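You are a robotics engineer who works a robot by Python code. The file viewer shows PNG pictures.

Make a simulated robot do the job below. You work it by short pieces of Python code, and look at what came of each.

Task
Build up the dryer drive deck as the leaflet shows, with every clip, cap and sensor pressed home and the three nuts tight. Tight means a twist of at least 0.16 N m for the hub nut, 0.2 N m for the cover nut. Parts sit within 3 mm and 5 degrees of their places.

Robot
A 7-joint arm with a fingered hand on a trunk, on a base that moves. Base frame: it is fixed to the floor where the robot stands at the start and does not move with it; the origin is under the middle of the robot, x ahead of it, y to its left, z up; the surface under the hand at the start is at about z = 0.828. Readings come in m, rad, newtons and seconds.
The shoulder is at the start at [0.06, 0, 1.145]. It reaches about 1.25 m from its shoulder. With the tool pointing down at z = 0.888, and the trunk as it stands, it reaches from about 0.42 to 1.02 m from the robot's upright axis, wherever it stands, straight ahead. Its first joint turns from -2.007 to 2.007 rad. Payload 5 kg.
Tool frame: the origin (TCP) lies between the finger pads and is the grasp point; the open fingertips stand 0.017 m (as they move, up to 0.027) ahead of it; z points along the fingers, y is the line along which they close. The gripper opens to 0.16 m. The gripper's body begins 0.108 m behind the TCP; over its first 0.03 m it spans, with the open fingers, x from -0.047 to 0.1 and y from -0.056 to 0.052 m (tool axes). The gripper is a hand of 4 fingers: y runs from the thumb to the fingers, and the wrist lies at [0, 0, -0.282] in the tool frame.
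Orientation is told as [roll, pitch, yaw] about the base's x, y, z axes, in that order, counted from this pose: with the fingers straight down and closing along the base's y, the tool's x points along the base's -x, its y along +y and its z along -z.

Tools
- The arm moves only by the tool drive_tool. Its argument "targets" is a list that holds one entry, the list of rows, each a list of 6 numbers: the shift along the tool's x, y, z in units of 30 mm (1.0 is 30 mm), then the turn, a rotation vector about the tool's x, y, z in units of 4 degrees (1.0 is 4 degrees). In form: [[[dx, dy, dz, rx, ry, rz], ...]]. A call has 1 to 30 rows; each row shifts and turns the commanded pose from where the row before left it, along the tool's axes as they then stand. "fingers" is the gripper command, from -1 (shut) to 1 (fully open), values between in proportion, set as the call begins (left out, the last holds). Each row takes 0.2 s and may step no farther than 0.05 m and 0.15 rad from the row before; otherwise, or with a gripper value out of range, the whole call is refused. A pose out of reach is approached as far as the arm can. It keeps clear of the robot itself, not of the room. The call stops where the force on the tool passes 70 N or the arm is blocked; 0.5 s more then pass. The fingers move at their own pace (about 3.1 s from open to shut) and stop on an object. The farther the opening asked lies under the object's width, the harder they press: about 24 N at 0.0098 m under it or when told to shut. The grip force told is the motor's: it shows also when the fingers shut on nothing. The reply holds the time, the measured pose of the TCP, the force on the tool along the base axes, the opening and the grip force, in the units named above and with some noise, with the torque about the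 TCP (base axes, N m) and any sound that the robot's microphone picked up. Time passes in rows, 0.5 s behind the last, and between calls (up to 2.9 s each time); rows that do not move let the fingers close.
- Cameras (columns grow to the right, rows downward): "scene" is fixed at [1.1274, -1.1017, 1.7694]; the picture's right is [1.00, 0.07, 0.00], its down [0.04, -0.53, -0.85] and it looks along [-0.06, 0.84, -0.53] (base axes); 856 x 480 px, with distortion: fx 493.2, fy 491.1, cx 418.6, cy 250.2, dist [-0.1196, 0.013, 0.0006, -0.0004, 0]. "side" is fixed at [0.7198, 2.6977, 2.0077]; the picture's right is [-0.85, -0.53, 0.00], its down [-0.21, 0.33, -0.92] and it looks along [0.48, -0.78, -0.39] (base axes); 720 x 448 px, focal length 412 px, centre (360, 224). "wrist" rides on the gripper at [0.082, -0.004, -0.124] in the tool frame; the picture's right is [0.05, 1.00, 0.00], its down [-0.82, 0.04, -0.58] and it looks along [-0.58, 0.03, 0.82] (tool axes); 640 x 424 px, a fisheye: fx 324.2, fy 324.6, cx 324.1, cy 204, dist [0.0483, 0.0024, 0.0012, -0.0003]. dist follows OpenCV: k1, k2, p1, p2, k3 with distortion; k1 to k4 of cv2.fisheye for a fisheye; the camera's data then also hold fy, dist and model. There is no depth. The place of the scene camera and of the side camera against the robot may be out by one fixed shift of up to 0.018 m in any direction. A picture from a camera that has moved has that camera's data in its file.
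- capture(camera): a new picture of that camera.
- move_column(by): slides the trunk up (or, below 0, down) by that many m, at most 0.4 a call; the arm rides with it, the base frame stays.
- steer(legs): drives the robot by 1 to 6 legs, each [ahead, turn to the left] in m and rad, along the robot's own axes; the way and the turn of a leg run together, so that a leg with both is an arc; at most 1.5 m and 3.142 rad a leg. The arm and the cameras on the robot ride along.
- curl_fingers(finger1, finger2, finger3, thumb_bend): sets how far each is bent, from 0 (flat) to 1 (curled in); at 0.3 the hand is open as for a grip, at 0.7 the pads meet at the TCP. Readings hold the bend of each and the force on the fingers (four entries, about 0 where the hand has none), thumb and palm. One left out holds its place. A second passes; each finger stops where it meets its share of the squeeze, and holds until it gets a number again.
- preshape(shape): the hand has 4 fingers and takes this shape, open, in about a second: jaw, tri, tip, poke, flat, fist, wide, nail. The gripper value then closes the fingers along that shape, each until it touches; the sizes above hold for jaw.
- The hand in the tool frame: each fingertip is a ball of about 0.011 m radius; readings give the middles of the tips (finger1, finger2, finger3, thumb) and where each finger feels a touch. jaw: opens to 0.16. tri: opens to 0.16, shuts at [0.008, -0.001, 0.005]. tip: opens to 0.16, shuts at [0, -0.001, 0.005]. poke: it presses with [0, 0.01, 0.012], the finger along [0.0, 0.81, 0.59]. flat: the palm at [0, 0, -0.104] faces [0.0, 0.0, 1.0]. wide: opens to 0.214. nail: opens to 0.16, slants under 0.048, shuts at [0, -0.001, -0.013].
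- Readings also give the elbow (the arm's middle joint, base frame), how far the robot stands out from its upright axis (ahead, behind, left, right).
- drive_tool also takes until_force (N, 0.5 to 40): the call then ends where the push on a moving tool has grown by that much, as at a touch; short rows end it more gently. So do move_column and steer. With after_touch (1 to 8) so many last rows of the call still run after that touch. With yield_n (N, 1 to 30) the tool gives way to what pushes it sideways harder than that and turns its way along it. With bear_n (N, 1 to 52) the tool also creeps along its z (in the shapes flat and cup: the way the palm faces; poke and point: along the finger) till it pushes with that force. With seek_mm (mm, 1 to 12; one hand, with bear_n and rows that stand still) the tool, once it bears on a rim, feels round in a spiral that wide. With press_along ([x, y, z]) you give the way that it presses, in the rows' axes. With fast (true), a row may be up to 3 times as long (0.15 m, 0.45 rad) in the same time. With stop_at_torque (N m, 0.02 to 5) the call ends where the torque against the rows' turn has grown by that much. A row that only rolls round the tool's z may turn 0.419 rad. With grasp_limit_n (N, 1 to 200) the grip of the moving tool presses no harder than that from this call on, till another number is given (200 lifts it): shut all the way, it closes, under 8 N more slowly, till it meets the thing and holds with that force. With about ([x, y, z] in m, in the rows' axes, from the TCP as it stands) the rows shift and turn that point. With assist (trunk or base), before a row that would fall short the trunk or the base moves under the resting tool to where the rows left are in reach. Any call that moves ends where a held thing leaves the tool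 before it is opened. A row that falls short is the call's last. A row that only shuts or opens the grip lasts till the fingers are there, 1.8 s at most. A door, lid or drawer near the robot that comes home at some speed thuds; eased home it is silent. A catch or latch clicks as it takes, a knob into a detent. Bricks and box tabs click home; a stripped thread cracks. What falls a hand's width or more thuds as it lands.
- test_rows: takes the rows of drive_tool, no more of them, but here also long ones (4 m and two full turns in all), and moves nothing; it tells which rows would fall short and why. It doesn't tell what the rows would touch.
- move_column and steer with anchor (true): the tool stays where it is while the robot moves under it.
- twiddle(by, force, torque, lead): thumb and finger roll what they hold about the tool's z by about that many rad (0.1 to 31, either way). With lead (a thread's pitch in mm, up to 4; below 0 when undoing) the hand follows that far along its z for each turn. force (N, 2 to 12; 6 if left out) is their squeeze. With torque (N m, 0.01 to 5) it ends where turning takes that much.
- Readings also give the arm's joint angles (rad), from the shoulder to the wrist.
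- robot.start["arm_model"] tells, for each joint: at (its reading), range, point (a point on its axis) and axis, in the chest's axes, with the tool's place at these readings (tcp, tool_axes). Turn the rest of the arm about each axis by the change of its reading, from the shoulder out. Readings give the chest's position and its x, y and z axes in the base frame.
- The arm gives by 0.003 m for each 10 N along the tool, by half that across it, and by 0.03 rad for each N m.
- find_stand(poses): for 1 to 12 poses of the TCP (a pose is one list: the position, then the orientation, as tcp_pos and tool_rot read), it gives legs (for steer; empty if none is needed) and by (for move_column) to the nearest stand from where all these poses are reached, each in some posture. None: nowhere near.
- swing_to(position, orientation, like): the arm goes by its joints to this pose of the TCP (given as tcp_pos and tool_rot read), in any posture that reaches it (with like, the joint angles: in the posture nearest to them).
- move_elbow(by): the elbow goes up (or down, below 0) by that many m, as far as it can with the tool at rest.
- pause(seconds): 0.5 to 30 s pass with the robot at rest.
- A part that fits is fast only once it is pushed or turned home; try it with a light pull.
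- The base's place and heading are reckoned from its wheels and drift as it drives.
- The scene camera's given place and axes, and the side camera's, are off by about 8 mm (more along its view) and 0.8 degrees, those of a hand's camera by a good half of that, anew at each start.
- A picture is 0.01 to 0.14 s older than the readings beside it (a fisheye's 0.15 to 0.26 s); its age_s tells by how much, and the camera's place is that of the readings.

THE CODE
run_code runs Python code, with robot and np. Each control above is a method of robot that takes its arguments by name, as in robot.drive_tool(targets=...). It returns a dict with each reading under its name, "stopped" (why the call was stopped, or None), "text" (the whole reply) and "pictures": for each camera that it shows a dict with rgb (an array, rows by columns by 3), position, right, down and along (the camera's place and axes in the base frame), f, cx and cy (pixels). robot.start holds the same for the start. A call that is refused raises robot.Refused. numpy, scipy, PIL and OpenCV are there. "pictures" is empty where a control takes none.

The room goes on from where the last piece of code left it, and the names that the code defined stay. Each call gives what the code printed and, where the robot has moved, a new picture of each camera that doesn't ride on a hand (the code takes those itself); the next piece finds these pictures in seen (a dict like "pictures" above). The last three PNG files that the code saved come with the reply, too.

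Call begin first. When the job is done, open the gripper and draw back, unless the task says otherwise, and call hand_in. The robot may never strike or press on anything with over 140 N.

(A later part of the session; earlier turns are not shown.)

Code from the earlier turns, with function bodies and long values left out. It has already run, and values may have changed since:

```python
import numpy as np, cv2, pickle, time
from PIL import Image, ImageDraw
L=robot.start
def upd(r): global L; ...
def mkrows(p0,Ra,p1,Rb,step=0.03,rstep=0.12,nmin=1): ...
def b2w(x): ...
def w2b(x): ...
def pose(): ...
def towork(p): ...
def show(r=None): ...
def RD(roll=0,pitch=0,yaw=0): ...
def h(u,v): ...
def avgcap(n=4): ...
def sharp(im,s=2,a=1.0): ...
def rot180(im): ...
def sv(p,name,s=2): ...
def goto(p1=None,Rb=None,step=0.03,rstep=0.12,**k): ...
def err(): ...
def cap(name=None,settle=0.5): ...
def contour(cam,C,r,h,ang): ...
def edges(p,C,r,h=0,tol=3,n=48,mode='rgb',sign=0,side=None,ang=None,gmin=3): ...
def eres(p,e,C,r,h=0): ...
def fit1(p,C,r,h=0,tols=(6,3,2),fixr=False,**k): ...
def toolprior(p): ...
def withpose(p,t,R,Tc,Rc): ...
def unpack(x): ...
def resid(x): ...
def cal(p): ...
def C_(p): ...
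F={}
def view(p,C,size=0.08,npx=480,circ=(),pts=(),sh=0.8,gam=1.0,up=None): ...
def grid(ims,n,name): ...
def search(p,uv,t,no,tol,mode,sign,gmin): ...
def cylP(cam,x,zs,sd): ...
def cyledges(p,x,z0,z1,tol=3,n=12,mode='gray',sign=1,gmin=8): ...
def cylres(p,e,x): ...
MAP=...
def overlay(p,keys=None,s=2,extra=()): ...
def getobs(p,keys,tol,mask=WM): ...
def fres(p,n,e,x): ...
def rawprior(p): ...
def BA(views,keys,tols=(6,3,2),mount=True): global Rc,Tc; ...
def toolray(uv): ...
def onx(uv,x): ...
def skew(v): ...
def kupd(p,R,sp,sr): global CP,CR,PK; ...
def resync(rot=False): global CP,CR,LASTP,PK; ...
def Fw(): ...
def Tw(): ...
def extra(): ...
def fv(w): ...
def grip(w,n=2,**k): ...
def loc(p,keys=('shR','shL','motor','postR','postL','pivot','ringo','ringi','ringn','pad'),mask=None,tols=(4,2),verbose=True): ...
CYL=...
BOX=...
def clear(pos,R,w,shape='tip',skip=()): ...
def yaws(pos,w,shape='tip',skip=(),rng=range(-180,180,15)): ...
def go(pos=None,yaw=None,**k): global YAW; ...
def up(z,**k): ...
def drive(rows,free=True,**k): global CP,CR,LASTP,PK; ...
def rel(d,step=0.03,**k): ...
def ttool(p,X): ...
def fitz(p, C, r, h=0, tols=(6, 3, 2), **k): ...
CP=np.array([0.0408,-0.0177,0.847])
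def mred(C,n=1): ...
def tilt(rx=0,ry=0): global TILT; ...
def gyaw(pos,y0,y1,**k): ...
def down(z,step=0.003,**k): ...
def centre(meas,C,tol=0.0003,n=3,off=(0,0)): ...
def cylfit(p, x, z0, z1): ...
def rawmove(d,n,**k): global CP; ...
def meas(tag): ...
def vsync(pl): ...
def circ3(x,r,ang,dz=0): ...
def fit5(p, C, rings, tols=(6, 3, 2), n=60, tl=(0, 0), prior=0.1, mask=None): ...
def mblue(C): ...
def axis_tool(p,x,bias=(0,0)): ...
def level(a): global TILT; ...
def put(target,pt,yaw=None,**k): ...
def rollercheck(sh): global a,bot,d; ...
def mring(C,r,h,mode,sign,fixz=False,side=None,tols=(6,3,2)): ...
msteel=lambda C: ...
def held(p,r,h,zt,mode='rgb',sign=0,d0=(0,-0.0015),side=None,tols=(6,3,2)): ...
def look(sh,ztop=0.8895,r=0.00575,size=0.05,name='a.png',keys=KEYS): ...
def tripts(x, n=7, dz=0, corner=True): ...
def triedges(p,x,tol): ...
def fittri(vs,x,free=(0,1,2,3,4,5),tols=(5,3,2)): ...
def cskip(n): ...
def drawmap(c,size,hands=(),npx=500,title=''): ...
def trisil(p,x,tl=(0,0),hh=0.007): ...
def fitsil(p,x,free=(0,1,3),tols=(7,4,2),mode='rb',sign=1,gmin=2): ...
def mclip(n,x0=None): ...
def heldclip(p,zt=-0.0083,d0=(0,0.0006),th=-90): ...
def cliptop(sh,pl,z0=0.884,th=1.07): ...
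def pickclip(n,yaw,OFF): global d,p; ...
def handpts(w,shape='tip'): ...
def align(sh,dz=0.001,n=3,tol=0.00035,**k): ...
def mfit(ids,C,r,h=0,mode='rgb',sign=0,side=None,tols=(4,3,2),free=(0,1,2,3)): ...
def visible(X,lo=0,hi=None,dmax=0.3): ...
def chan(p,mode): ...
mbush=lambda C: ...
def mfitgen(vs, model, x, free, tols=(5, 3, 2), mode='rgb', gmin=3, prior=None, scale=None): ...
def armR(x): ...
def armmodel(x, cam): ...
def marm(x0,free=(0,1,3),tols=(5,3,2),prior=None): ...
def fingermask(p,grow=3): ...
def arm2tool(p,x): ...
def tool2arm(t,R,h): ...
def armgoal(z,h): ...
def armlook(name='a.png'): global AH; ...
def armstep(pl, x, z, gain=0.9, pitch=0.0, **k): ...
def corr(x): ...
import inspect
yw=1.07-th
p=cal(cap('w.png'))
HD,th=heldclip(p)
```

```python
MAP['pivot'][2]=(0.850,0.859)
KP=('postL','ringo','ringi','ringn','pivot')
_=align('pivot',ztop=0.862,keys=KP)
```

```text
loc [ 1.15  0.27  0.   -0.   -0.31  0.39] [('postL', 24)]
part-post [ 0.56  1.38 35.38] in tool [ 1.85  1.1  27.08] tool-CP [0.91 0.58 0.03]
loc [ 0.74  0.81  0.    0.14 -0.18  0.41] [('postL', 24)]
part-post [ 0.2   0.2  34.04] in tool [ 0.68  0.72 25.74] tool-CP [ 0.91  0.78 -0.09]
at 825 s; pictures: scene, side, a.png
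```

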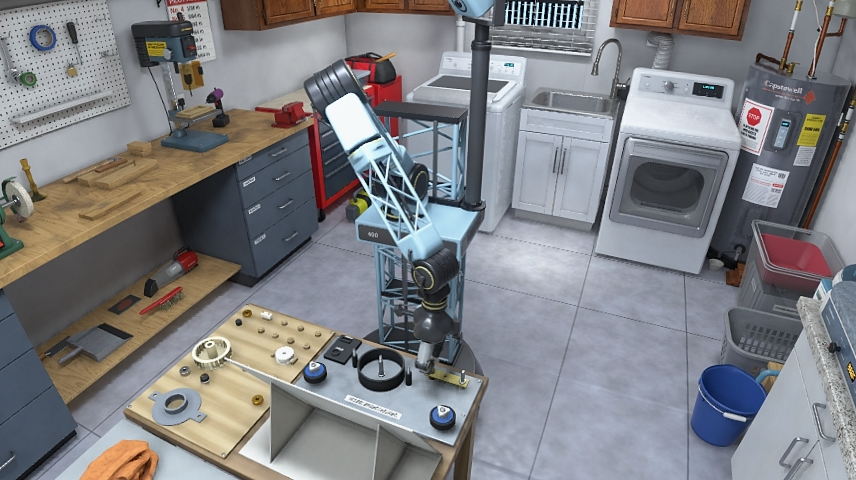

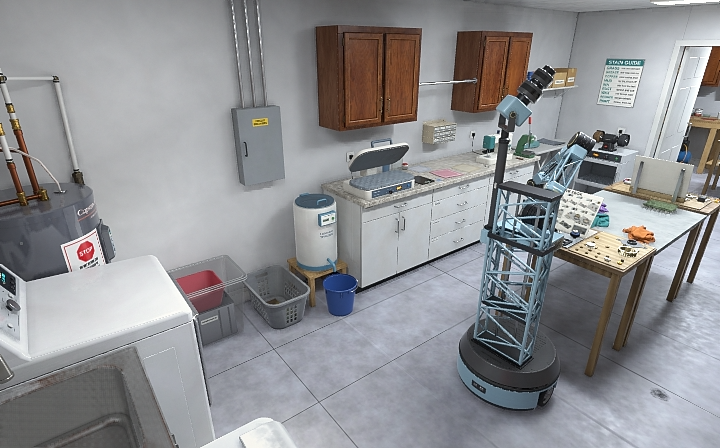

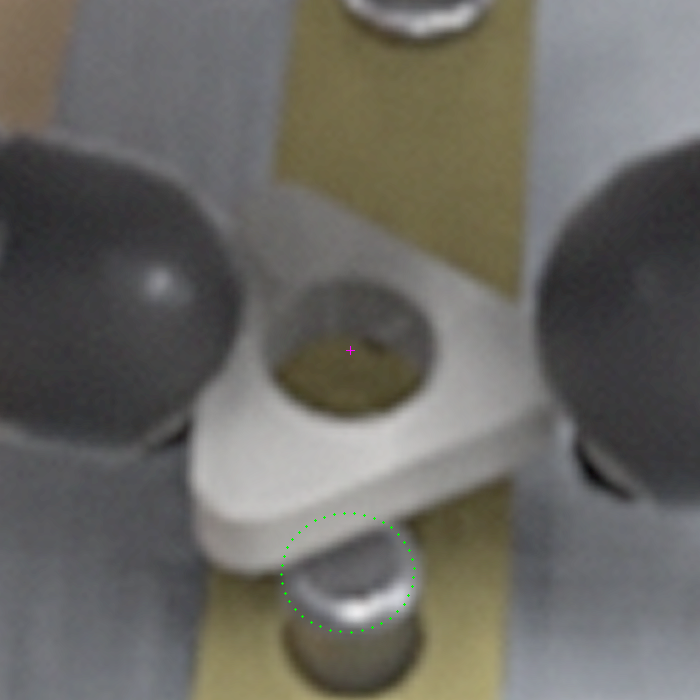

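```python
down(0.872-0.0083,step=0.006); upd(robot.pause(seconds=0.5)); show()
_=look('pivot',ztop=0.862,keys=KP)
```

```text
t 827.0 pos [-0.0011  0.3491  0.8652] rpy [ 0.1  0.1 91.8] F [ 0.1  0.8 -0.4] T [ 0.01 -0.02  0.02] w 0.019 g 3.8 stop None
loc [ 1.08  0.53  0.   -0.   -0.12  0.43] [('postL', 24)]
part-post [ 0.58 -0.36 11.16] in tool [0.13 1.07 2.86] tool-CP [1.19 0.27 0.68]
at 827 s; pictures: scene, side, a.png
```

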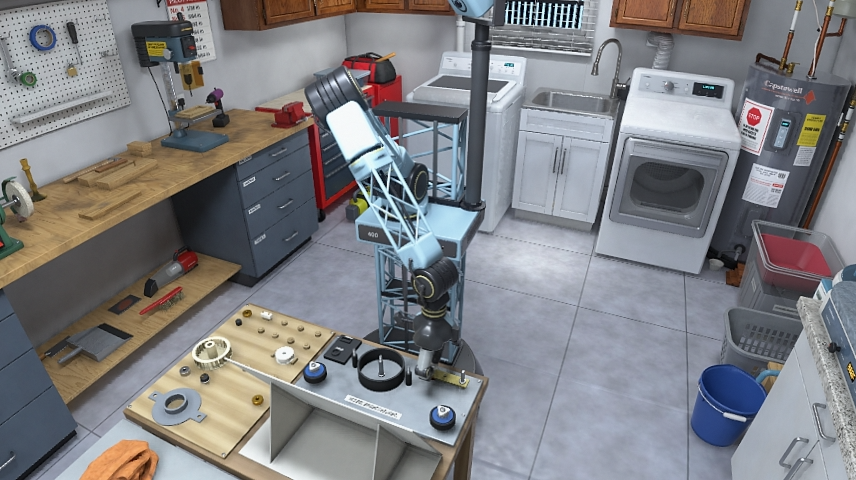

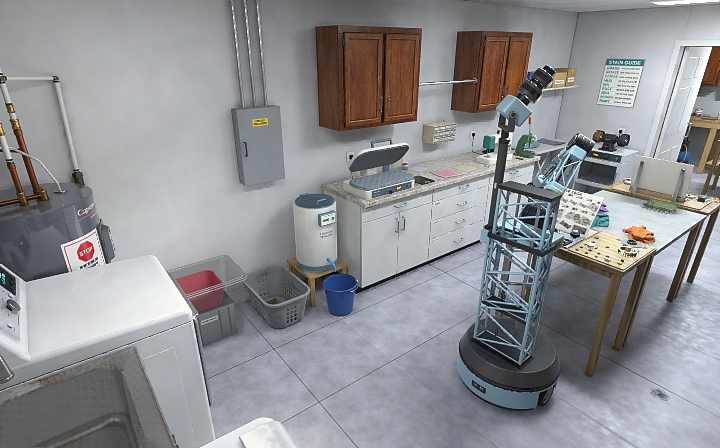

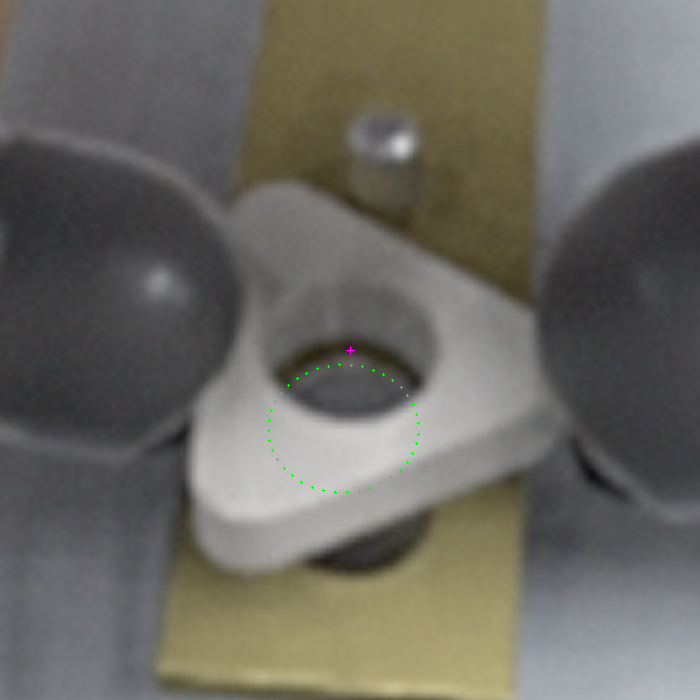

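```python
for i in range(9):
    r=rel([0,0,-0.002],step=0.001,until_force=5,free=False); show(); 
    if 'heard' in L['text']: extra()
    if r['stopped'] or 'snap' in L['text'] or CP[2]<0.8465: break
extra()
p=cal(cap())
Image.fromarray(view(p,p['t']+p['Rt']@HD,0.07,700,gam=0.7)).save('a.png')
```

```text
t 828.2 pos [-0.0019  0.3491  0.8647] rpy [ 0.1  0.1 91.8] F [-0.   0.6  0.3] T [ 0.02  0.01 -0.01] w 0.019 g 3.8 stop None
t 829.2 pos [-0.0015  0.3491  0.8592] rpy [ 0.   0.1 91.9] F [ 0.1  0.5 -0.2] T [-0.01  0.03 -0.01] w 0.019 g 3.7 stop None
t 830.1 pos [-0.0011  0.3487  0.8603] rpy [ 0.   0.1 91.9] F [1.1 0.4 0.7] T [ 0.03  0.01 -0.02] w 0.019 g 3.7 stop None
t 830.9 pos [-0.0015  0.3484  0.8561] rpy [ 0.   0.1 91.9] F [ 0.2  0.1 -0.3] T [-0.    0.01 -0.02] w 0.019 g 3.8 stop None
t 832.0 pos [-0.0009  0.3498  0.8532] rpy [ 0.1  0.1 91.7] F [-0.4 -0.6  0.6] T [ 0.01 -0.02  0.  ] w 0.019 g 4.3 stop None
t 833.0 pos [-0.0005  0.3482  0.8516] rpy [ 0.1  0.1 91.7] F [ 0.3 -0.2  0.4] T [-0.04 -0.    0.02] w 0.019 g 4.0 stop None
t 833.8 pos [-0.0009  0.3482  0.8507] rpy [ 0.1  0.1 91.7] F [-0.8 -0.2  0. ] T [ 0.   -0.01 -0.01] w 0.019 g 4.6 stop None
t 834.6 pos [-0.0019  0.35    0.8493] rpy [-0.1  0.1 91.7] F [0.8 0.3 5.1] T [ 0.01 -0.03 -0.05] w 0.0198 g 4.2 stop None
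    finger forces: [0.0, 5.0, 0.0, 0.0, 6.0, 0.0] | fingertips: [[0.0302, 0.1082, -0.002], [0.0, 0.0178, -0.0124], [-0.0296, 0.1113, -0.0038], [0.0005, -0.0242, -0.0138]] | touch: [-, [0.0001, 0.0098, -0.0097], -, [-0.0003, -0.0148, -0.0099]] | heard: snap
    finger forces: [0.0, 5.0, 0.0, 0.0, 6.0, 0.0] | fingertips: [[0.0302, 0.1082, -0.002], [0.0, 0.0178, -0.0124], [-0.0296, 0.1113, -0.0038], [0.0005, -0.0242, -0.0138]] | touch: [-, [0.0001, 0.0098, -0.0097], -, [-0.0003, -0.0148, -0.0099]] | heard: snap
at 835 s; pictures: scene, side, a.png
```

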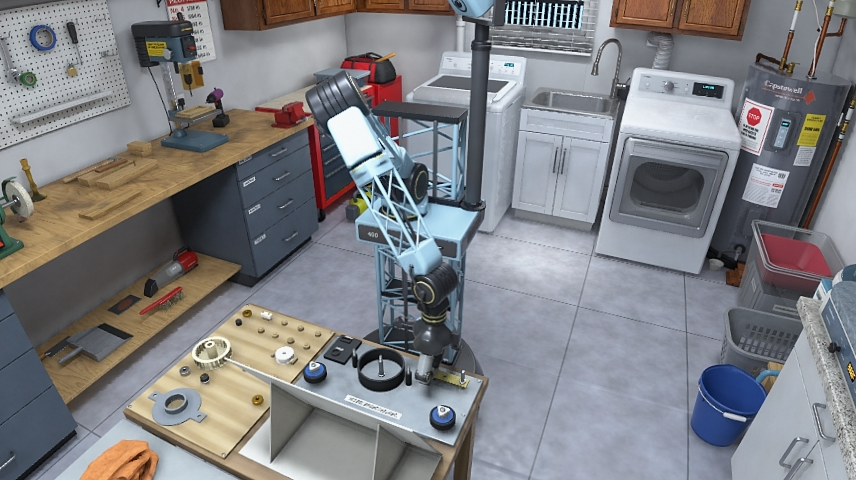

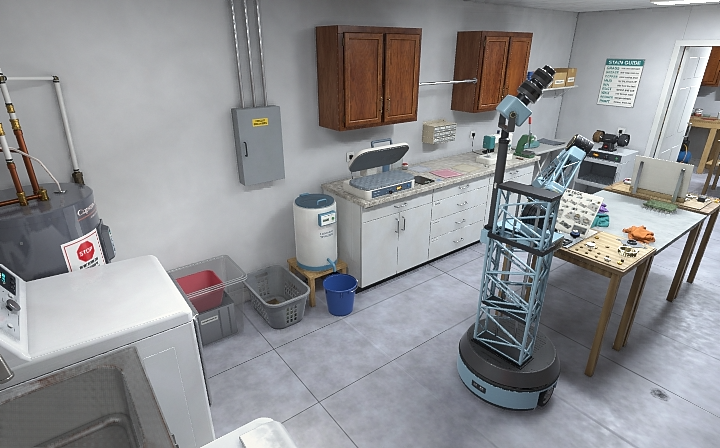

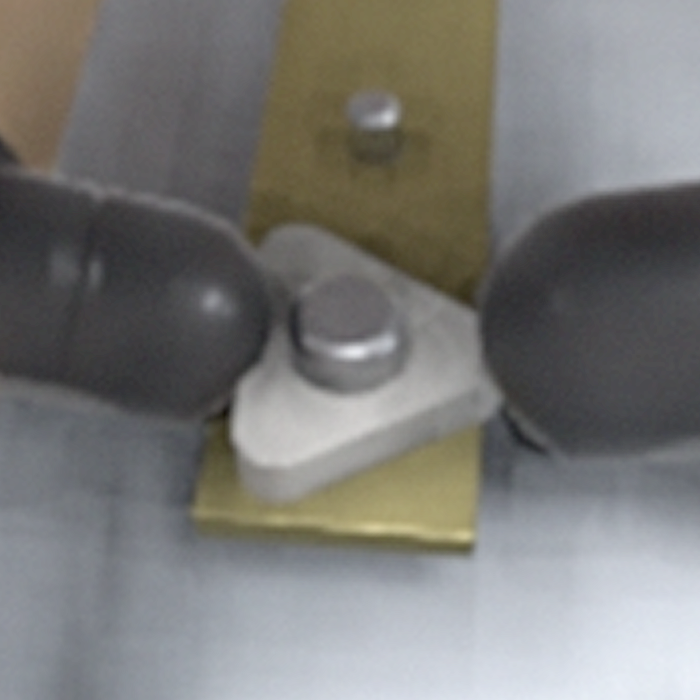

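```python
r=rel([0,0,-0.0008],step=0.001,until_force=5,free=False); show(); extra()
rel([0,0,0.0012],free=False)
grip(0.036,n=4,grasp_limit_n=200); show(); extra()
rel([0,0,0.02],step=0.005); upd(robot.pause(seconds=0.5)); show()
p=cal(cap())
im1=view(p,[*F['pivot'][:2],0.857],0.07,600,gam=0.7)
up(0.93)
go([0.06,0.2,0.94],yaw=40)
go([0.1033,-0.0452,0.90],yaw=0) if clear(np.array([0.1033,-0.0452,0.90]),RD(0,0,0),0.036,'nail')[0]>0.015 else print('not clear')
show()
upd(robot.pause(seconds=0.5))
p=cal(cap('w.png'))
im2=view(p,F['pul'],0.09,600,gam=0.9,circ=[[*F['pul'],0.025]])
grid([im1,im2],2,'a.png')
yaws([0.1033,-0.0452,0.848],0.07,'tip',skip=('pul',))
yaws([0.1033,-0.0452,0.848],0.07,'jaw',skip=('pul',))
```

```text
t 835.6 pos [-0.0021  0.35    0.8492] rpy [-0.1  0.1 91.7] F [1.9 0.8 5.7] T [ 0.04 -0.03  0.02] w 0.02 g 3.9 stop None
    finger forces: [0.1, 4.8, 0.1, 0.1, 7.2, 0.0] | fingertips: [[0.0302, 0.1082, -0.002], [0.0, 0.0178, -0.0124], [-0.0296, 0.1113, -0.0038], [0.0001, -0.0236, -0.0152]] | touch: [-, [0.0003, 0.0101, -0.01], -, [-0.0006, -0.0143, -0.01]]
t 839.0 pos [-0.0005  0.349   0.8499] rpy [ 0.1  0.1 91.7] F [0.3 1.  0. ] T [-0.03  0.01  0.02] w 0.0367 g 0.0 stop None
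    finger forces: [0.0, 0.1, 0.0, 0.0, 0.0, 0.0] | fingertips: [[0.0293, 0.125, -0.0144], [0.0003, 0.0291, -0.012], [-0.0301, 0.1242, -0.0149], [-0.0001, -0.0309, -0.0134]]
t 840.8 pos [-0.002   0.3485  0.8675] rpy [ 0.1  0.1 91.7] F [ 0.7 -0.6 -0.2] T [0.01 0.03 0.  ] w 0.0367 g 0.1 stop None
not clear
t 844.2 pos [0.062 0.199 0.942] rpy [ 0.2 -0.3 39.8] F [-0.3  0.1 -0.5] T [-0.    0.01 -0.02] w 0.0367 g 0.0 stop None
-180:-2(rail2) -165:-3(rail2) -150:-8(peg6) -135:4(peg6) -120:-6(peg6) -105:-2(peg6) -90:-5(peg7) -75:-0(peg5) -60:-5(peg7) -45:-6(rolR) -30:-12(rolR) -15:-11(rolR) 0:-12(rolR) 15:-6(block) 30:0(rail2) 45:-8(block) 60:-3(peg1) 75:3(peg4) 90:-2(peg2) 105:2(peg5) 120:-7(peg8) 135:-3(peg8) 150:0(peg8) 165:-8(peg8)
-180:-2(rail2) -165:-3(rail2) -150:0(rail2) -135:4(rail2) -120:-0(peg4) -105:1(peg4) -90:9 -75:-0(peg5) -60:-1(peg5) -45:3(peg7) -30:1(rail1) -15:-3(rail1) 0:-2(rail1) 15:-3(rail1) 30:-6(peg4) 45:-1(peg4) 60:2(peg4) 75:-6(peg5) 90:-4(peg5) 105:-5(peg4) 120:1(peg5) 135:-2(peg5) 150:-7(peg5) 165:-3(rail2)
at 845 s; pictures: scene, side, w.png, a.png
```

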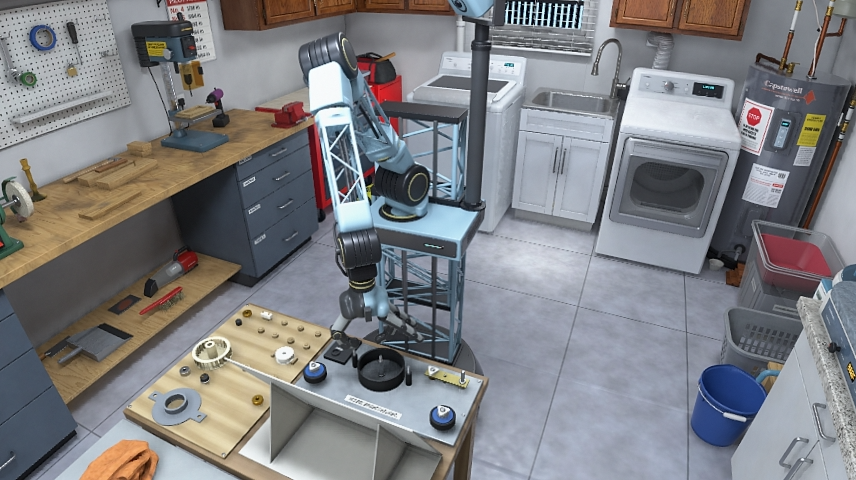

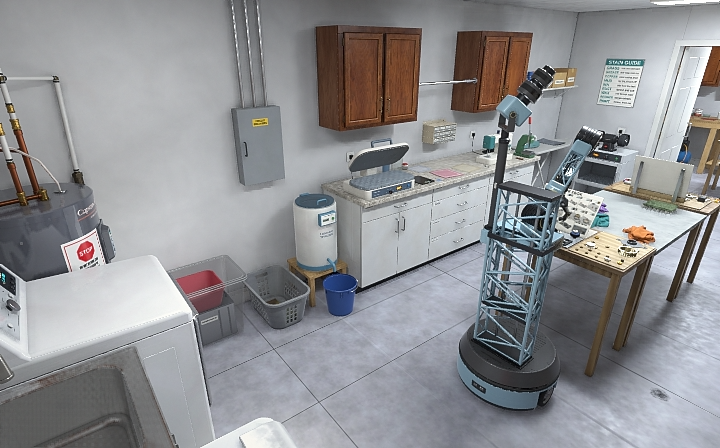

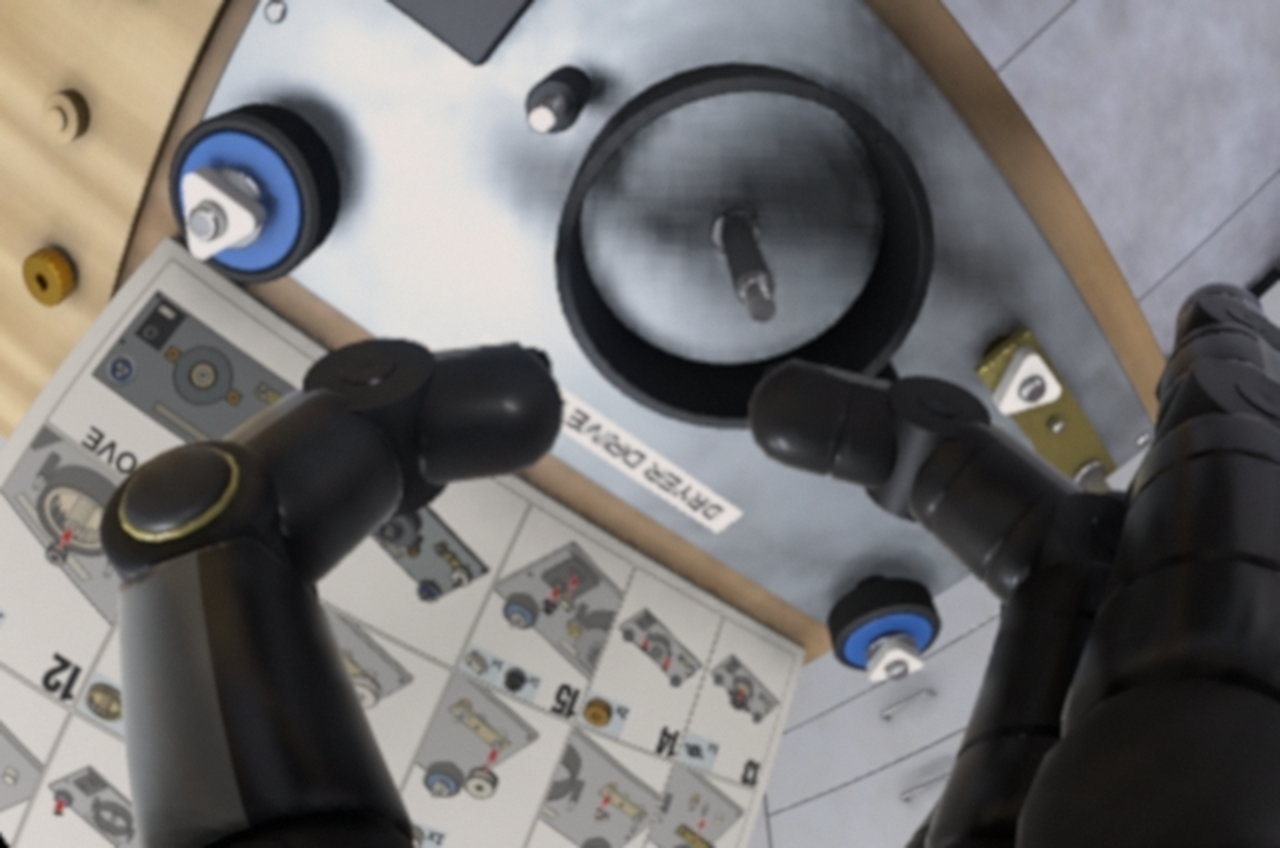

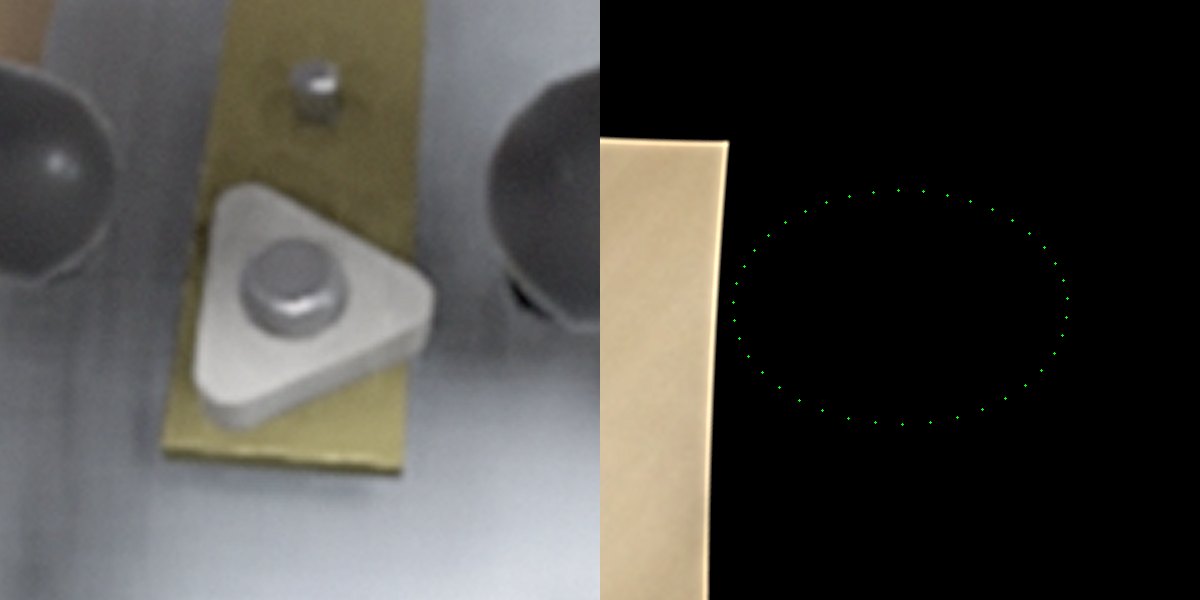

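```python
print(BOX)
upd(robot.preshape(shape='jaw')); 
grip(0.085,n=3); show(); extra()
go([0.08,0.03,0.945],yaw=-30)
go([0.1033,-0.0452,0.93],yaw=-90); show()
go([0.1033,-0.0452,0.89]); show()
p=cal(cap('w.png'))
Image.fromarray(view(p,F['pul'],0.09,800,gam=1.3,circ=[[*F['pul'],0.025]])).save('a.png')
```

```text
{'block': [-0.036, 0.06, 0.051, 0.118, 0.843], 'rail1': [0.09, 0.116, -0.014, -0.006, 0.836], 'rail2': [0.091, 0.117, -0.085, -0.077, 0.836], 'sockF': [-0.025, -0.008, 0.063, 0.095, 0.847], 'fuse': [-0.0195, -0.006, -0.222, -0.185, 0.845], 'lbase': [0.197, 0.42, 0.044, 0.47, 0.826], 'armd': [-0.017, 0.013, 0.333, 0.445, 0.849]}
t 848.4 pos [0.062  0.1992 0.9419] rpy [ 0.2 -0.2 40.2] F [-0.2  1.  -0.6] T [-0.02  0.02 -0.04] w 0.0856 g 0.1 stop None
    finger forces: [0.0, 0.1, 0.0, 0.1, 0.0, 0.0] | fingertips: [[0.0303, 0.0531, 0.0055], [0.0002, 0.053, 0.0056], [-0.0299, 0.0523, 0.0065], [-0.0002, -0.0562, 0.0042]]
t 852.9 pos [ 0.1033 -0.0452  0.9283] rpy [ -0.3   0.1 -89.9] F [-0.3 -0.5 -1. ] T [ 0.   -0.01  0.02] w 0.0852 g 0.0 stop None
t 853.7 pos [ 0.102  -0.0455  0.8906] rpy [ -0.3   0.1 -89.7] F [-0.3  0.9 -0.2] T [-0.03  0.01 -0.01] w 0.0852 g 0.0 stop None
at 854 s; pictures: scene, side, w.png, a.png
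```

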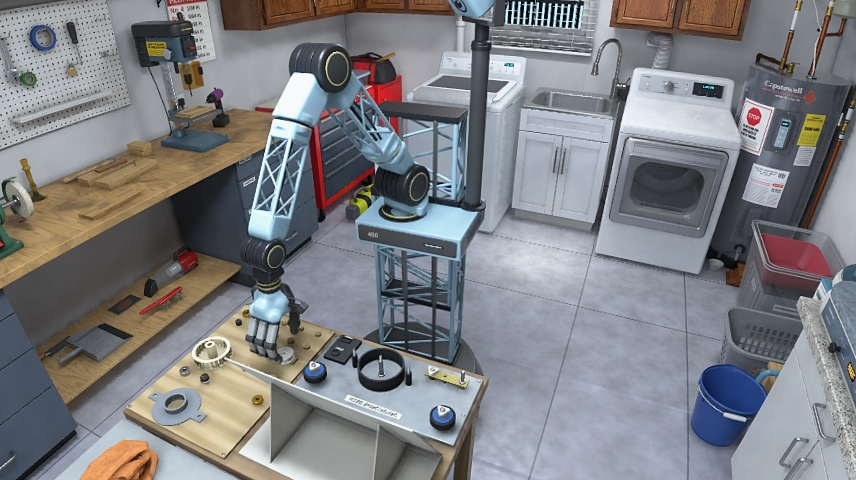

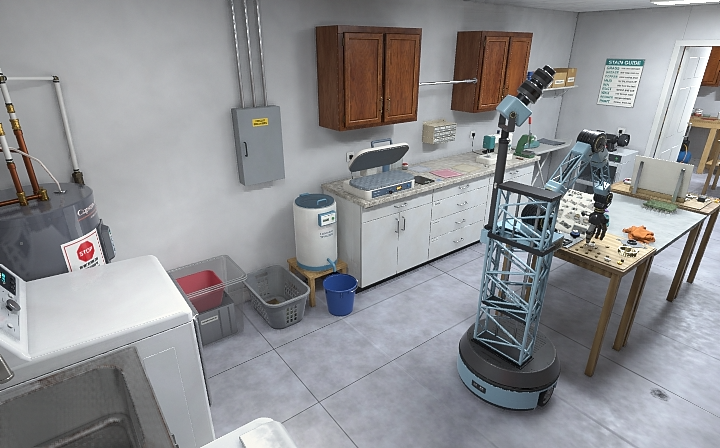

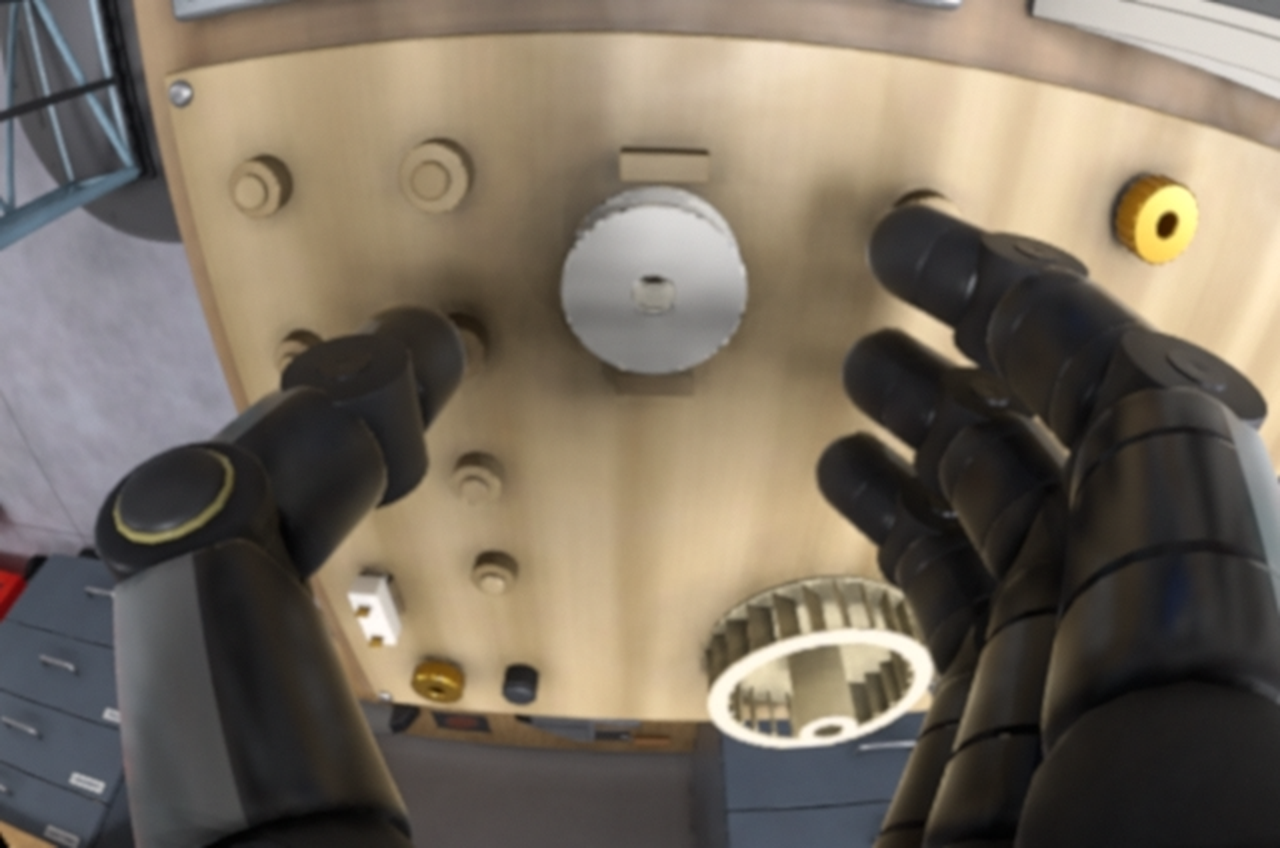

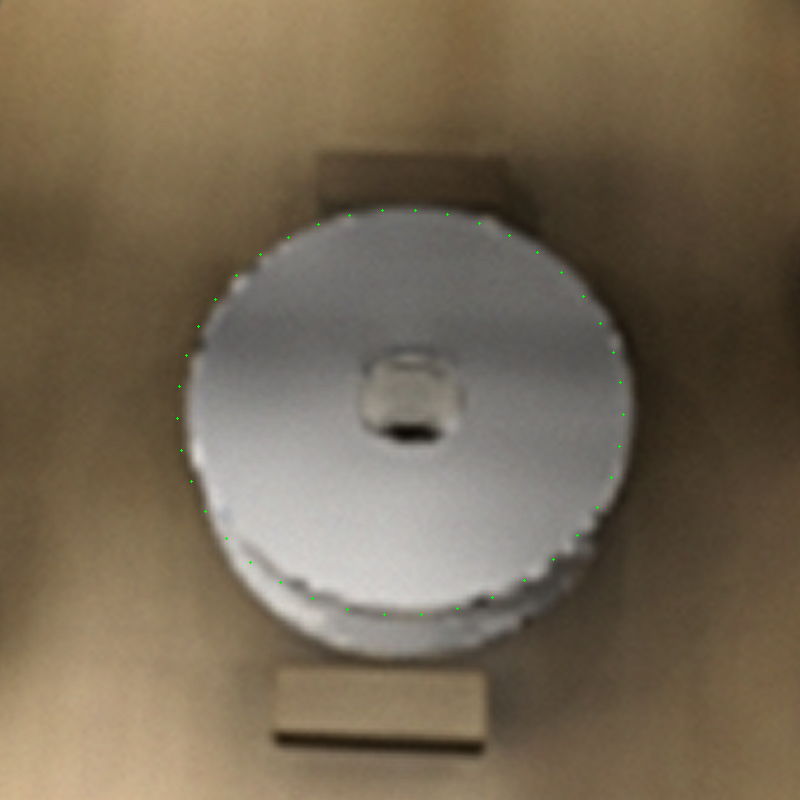

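```python
p,d=mring(F['pul'],0.025,0,'blue',-1,fixz=True,side='far'); F['pul']=p['fit'].copy()
MAP.pop('pul',None) if False else None
grip(0.074,n=2)
put([*F['pul'][:2],0.868],np.array([0,0.0,0])); show()
p,d=mring(F['pul'],0.025,0,'blue',-1,fixz=True,side='far')
rel((p['Rt']@[d[0],d[1],0])*[1,1,0])
r=down(0.8495,step=0.004,until_force=3); show(); extra()
p,d=mring(F['pul'],0.025,0,'blue',-1,fixz=True,side='far')
sv(p,'w.png')
```

```text
r 25.16 in tool [ 0.   -0.31 42.57] world [ 0.1023 -0.0454  0.8476] 0.12 30
t 856.3 pos [ 0.1034 -0.0449  0.8686] rpy [  0.3  -0.1 -89.7] F [-0.7 -0.2 -0.6] T [ 0.   -0.06 -0.01] w 0.0746 g 0.1 stop None
r 24.94 in tool [ 0.33 -0.84 20.64] world [ 0.1025 -0.0448  0.8476] 0.14 30
t 858.7 pos [ 0.102  -0.0452  0.8493] rpy [  0.4  -0.1 -89.6] F [ 0.7  0.9 -0.6] T [-0.01 -0.01 -0.02] w 0.0746 g 0.0 stop None
    finger forces: [0.0, 0.0, 0.0, 0.1, 0.0, 0.0] | fingertips: [[0.0304, 0.048, 0.0061], [0.0007, 0.0479, 0.0063], [-0.0299, 0.0482, 0.0075], [-0.0009, -0.0497, 0.0047]]
r 25.01 in tool [-0.24  0.05  1.56] world [ 0.1021 -0.0452  0.8476] 0.1 30
at 859 s; pictures: scene, side, w.png
```

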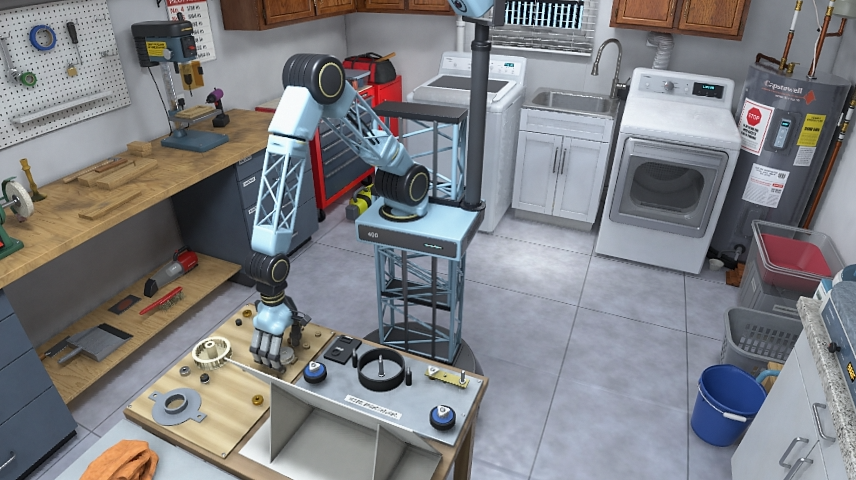

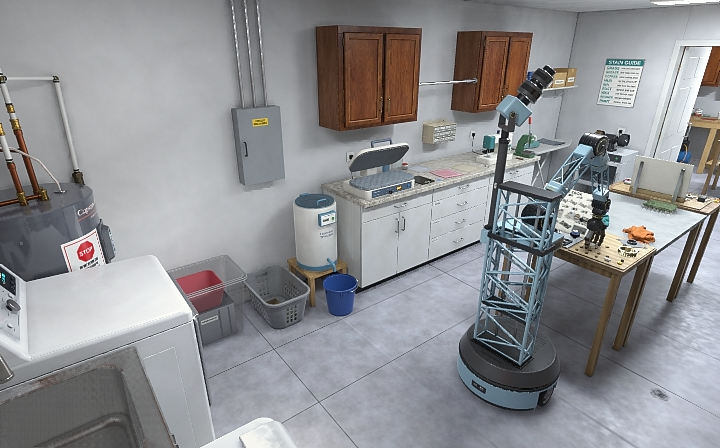

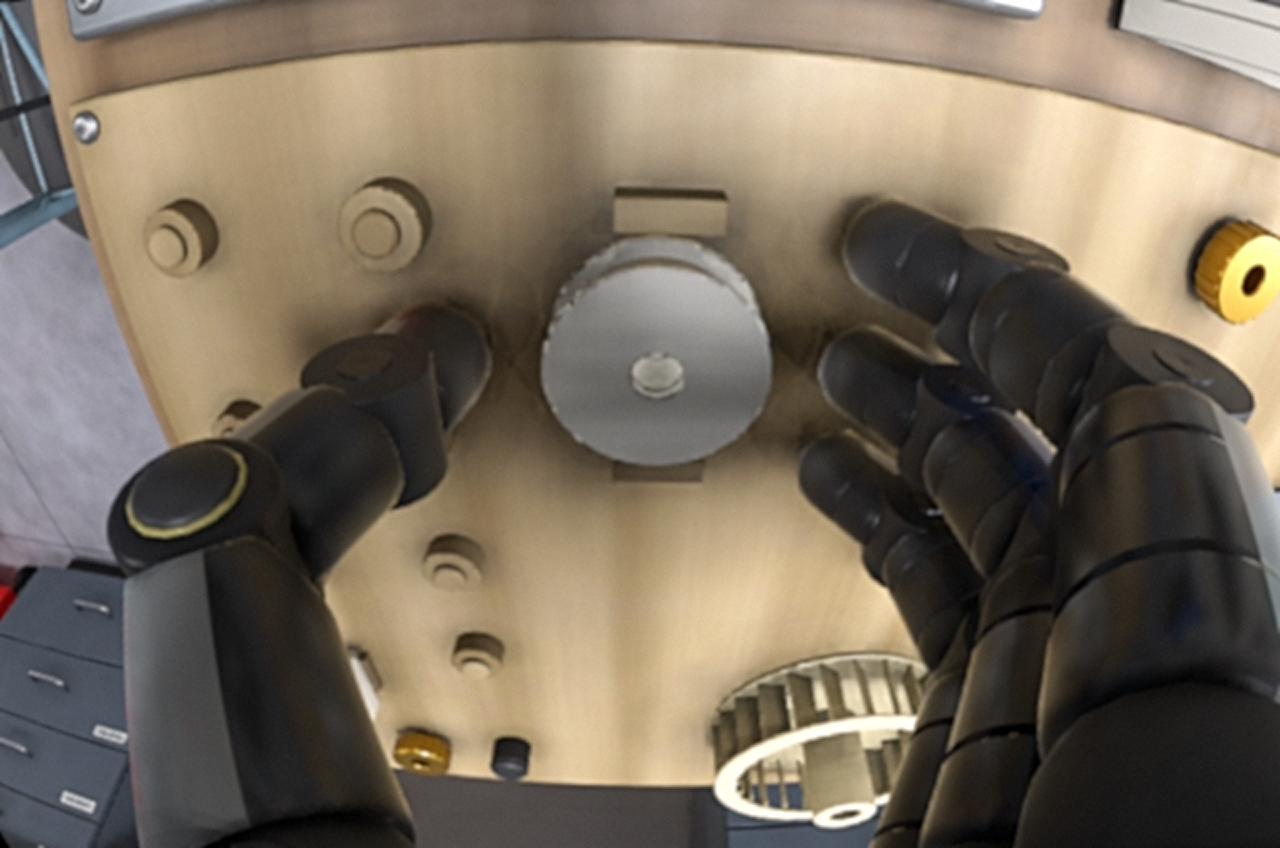

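```python
drive([[0]*6]*10,fingers=-1,grasp_limit_n=8,free=False); show(); extra()
p0=cal(cap())
rel([0,0,0.015],step=0.004); upd(robot.pause(seconds=0.8)); show(); extra()
p=cal(cap('w.png'))
grid([view(q,q['t']+q['Rt']@[0,0,0.002],0.09,600,gam=0.9) for q in(p0,p)],2,'a.png')
```

```text
t 862.6 pos [ 0.1026 -0.0451  0.8501] rpy [  0.4  -0.2 -89.6] F [3.7 0.  0.9] T [-0.   -0.08  0.08] w 0.0325 g 8.4 stop None
    finger forces: [1.3, 4.9, 2.8, 0.0, 4.7, 0.0] | fingertips: [[0.0307, 0.0178, 0.0064], [0.0003, 0.0343, 0.0067], [-0.03, 0.0182, 0.0058], [-0.0004, -0.0306, 0.0028]] | touch: [[0.0304, 0.0116, 0.0117], [-0.0003, 0.0281, 0.0042], [-0.0319, 0.0126, 0.0128], [-0.0011, -0.0199, 0.0]]
t 865.1 pos [ 0.1026 -0.0452  0.8639] rpy [  0.3  -0.1 -89.7] F [ 0.3 -0.3  0. ] T [ 0.04 -0.01 -0.02] w 0.032 g 8.0 stop None
    finger forces: [0.5, 4.8, 0.6, 0.1, 5.4, 0.0] | fingertips: [[0.0297, 0.0159, 0.0052], [0.0007, 0.0333, 0.0061], [-0.0303, 0.0146, 0.0058], [-0.0005, -0.0306, 0.0043]] | touch: [[0.0235, 0.0113, -0.0006], [-0.0006, 0.0277, 0.0045], [-0.0236, 0.0107, 0.0001], [0.0002, -0.0212, 0.0006]]
at 866 s; pictures: scene, side, w.png, a.png
```

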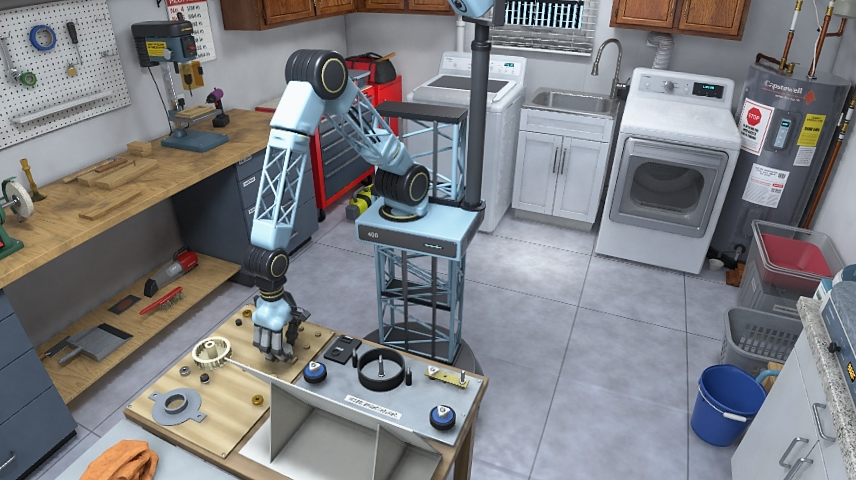

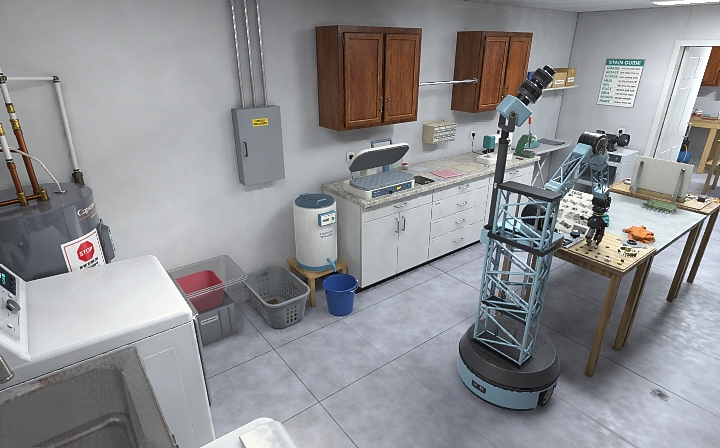

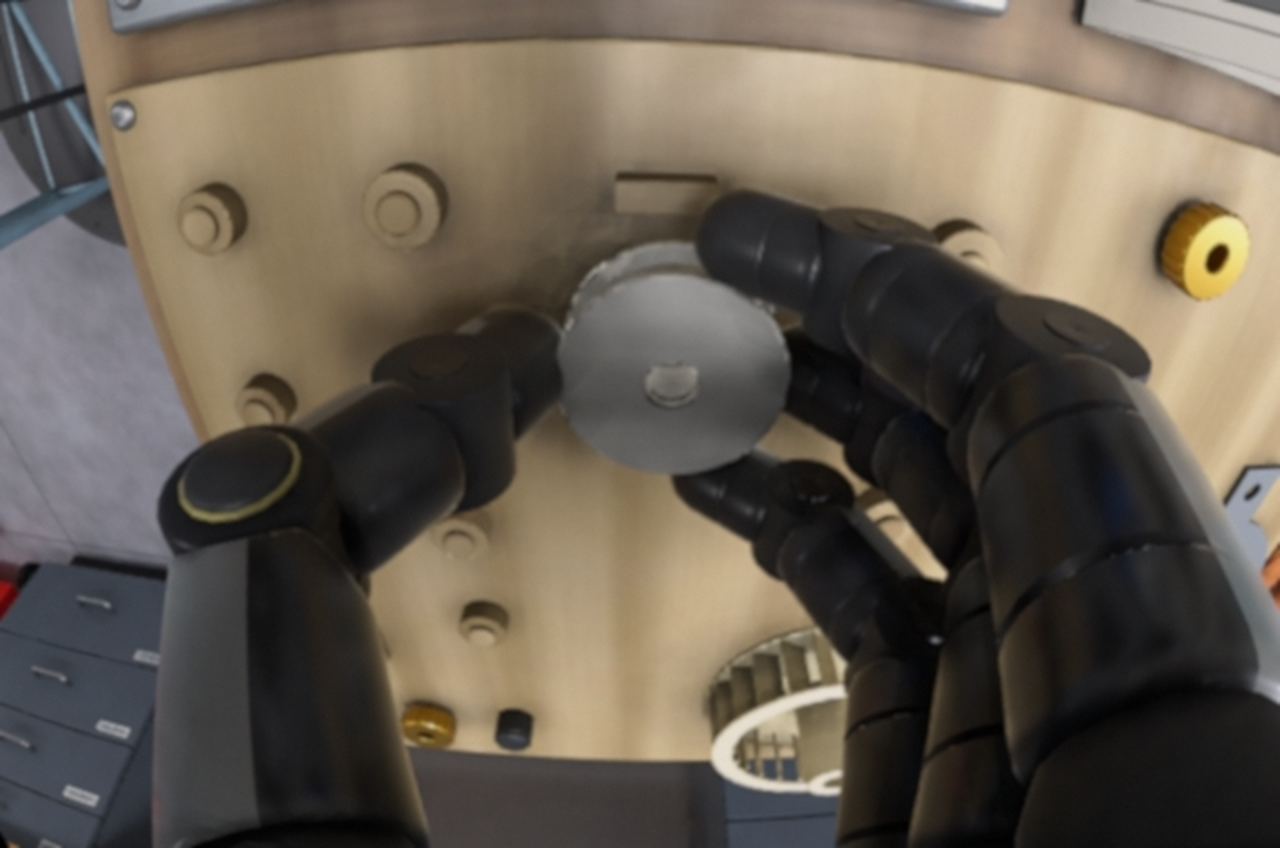

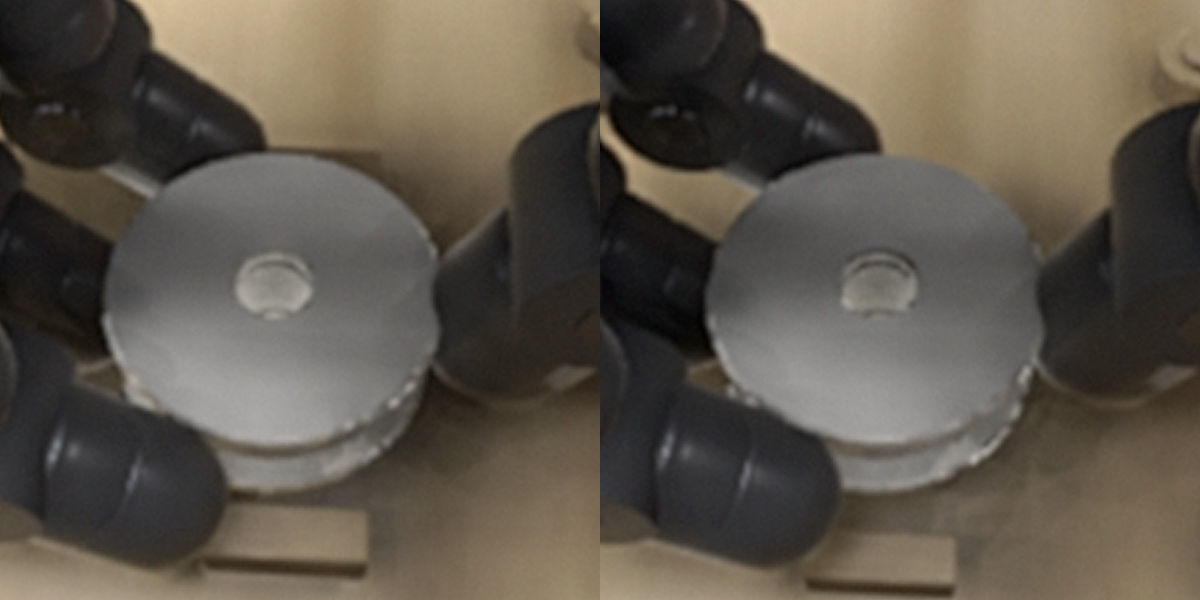

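```python
up(0.90); upd(robot.pause(seconds=0.5))
p=cal(avgcap(4)) 
def ov(p,x,rings,size=0.08,npx=900,gam=0.8):
    pts=np.vstack([circ3(x,r,np.arange(36)*np.pi/18,dz) for r,dz in rings])
    C=x[:3];im=view(p,C,size,npx,gam=gam)
    d=C-p['position'];D=np.linalg.norm(d);d=d/D;rt=np.cross(d,[0,0,1.]);rt/=np.linalg.norm(rt);dn=np.cross(d,rt)
    v=pts-p['position'];s=D/(v@d);uv=np.c_[(v@rt)*s,(v@dn)*s]/(size/npx)+npx/2
    for u in uv: cv2.circle(im,tuple(np.round(u).astype(int)),1,(0,255,0),-1)
    return im
C=p['t']+p['Rt']@[0,0.0035,-0.001]
x,m,n=fit5(p,C,[(0.025,0,'gray',-1,'far')],tols=(5,3,2))
print(x,m,n,ttool(p,x[:3])*1000,axis_tool(p,x))
Image.fromarray(ov(p,x,[(0.025,0),(0.0055,0),(0.025,-0.0185)])).save('a.png')
```

```text
[ 0.1073 -0.0467  0.8965 -0.0432 -0.0225] 0.15299078587980616 19 [-3.0589  4.356   2.7384] [ 0.0416 -0.0204 -0.9989]
at 867 s; pictures: scene, side, a.png
```

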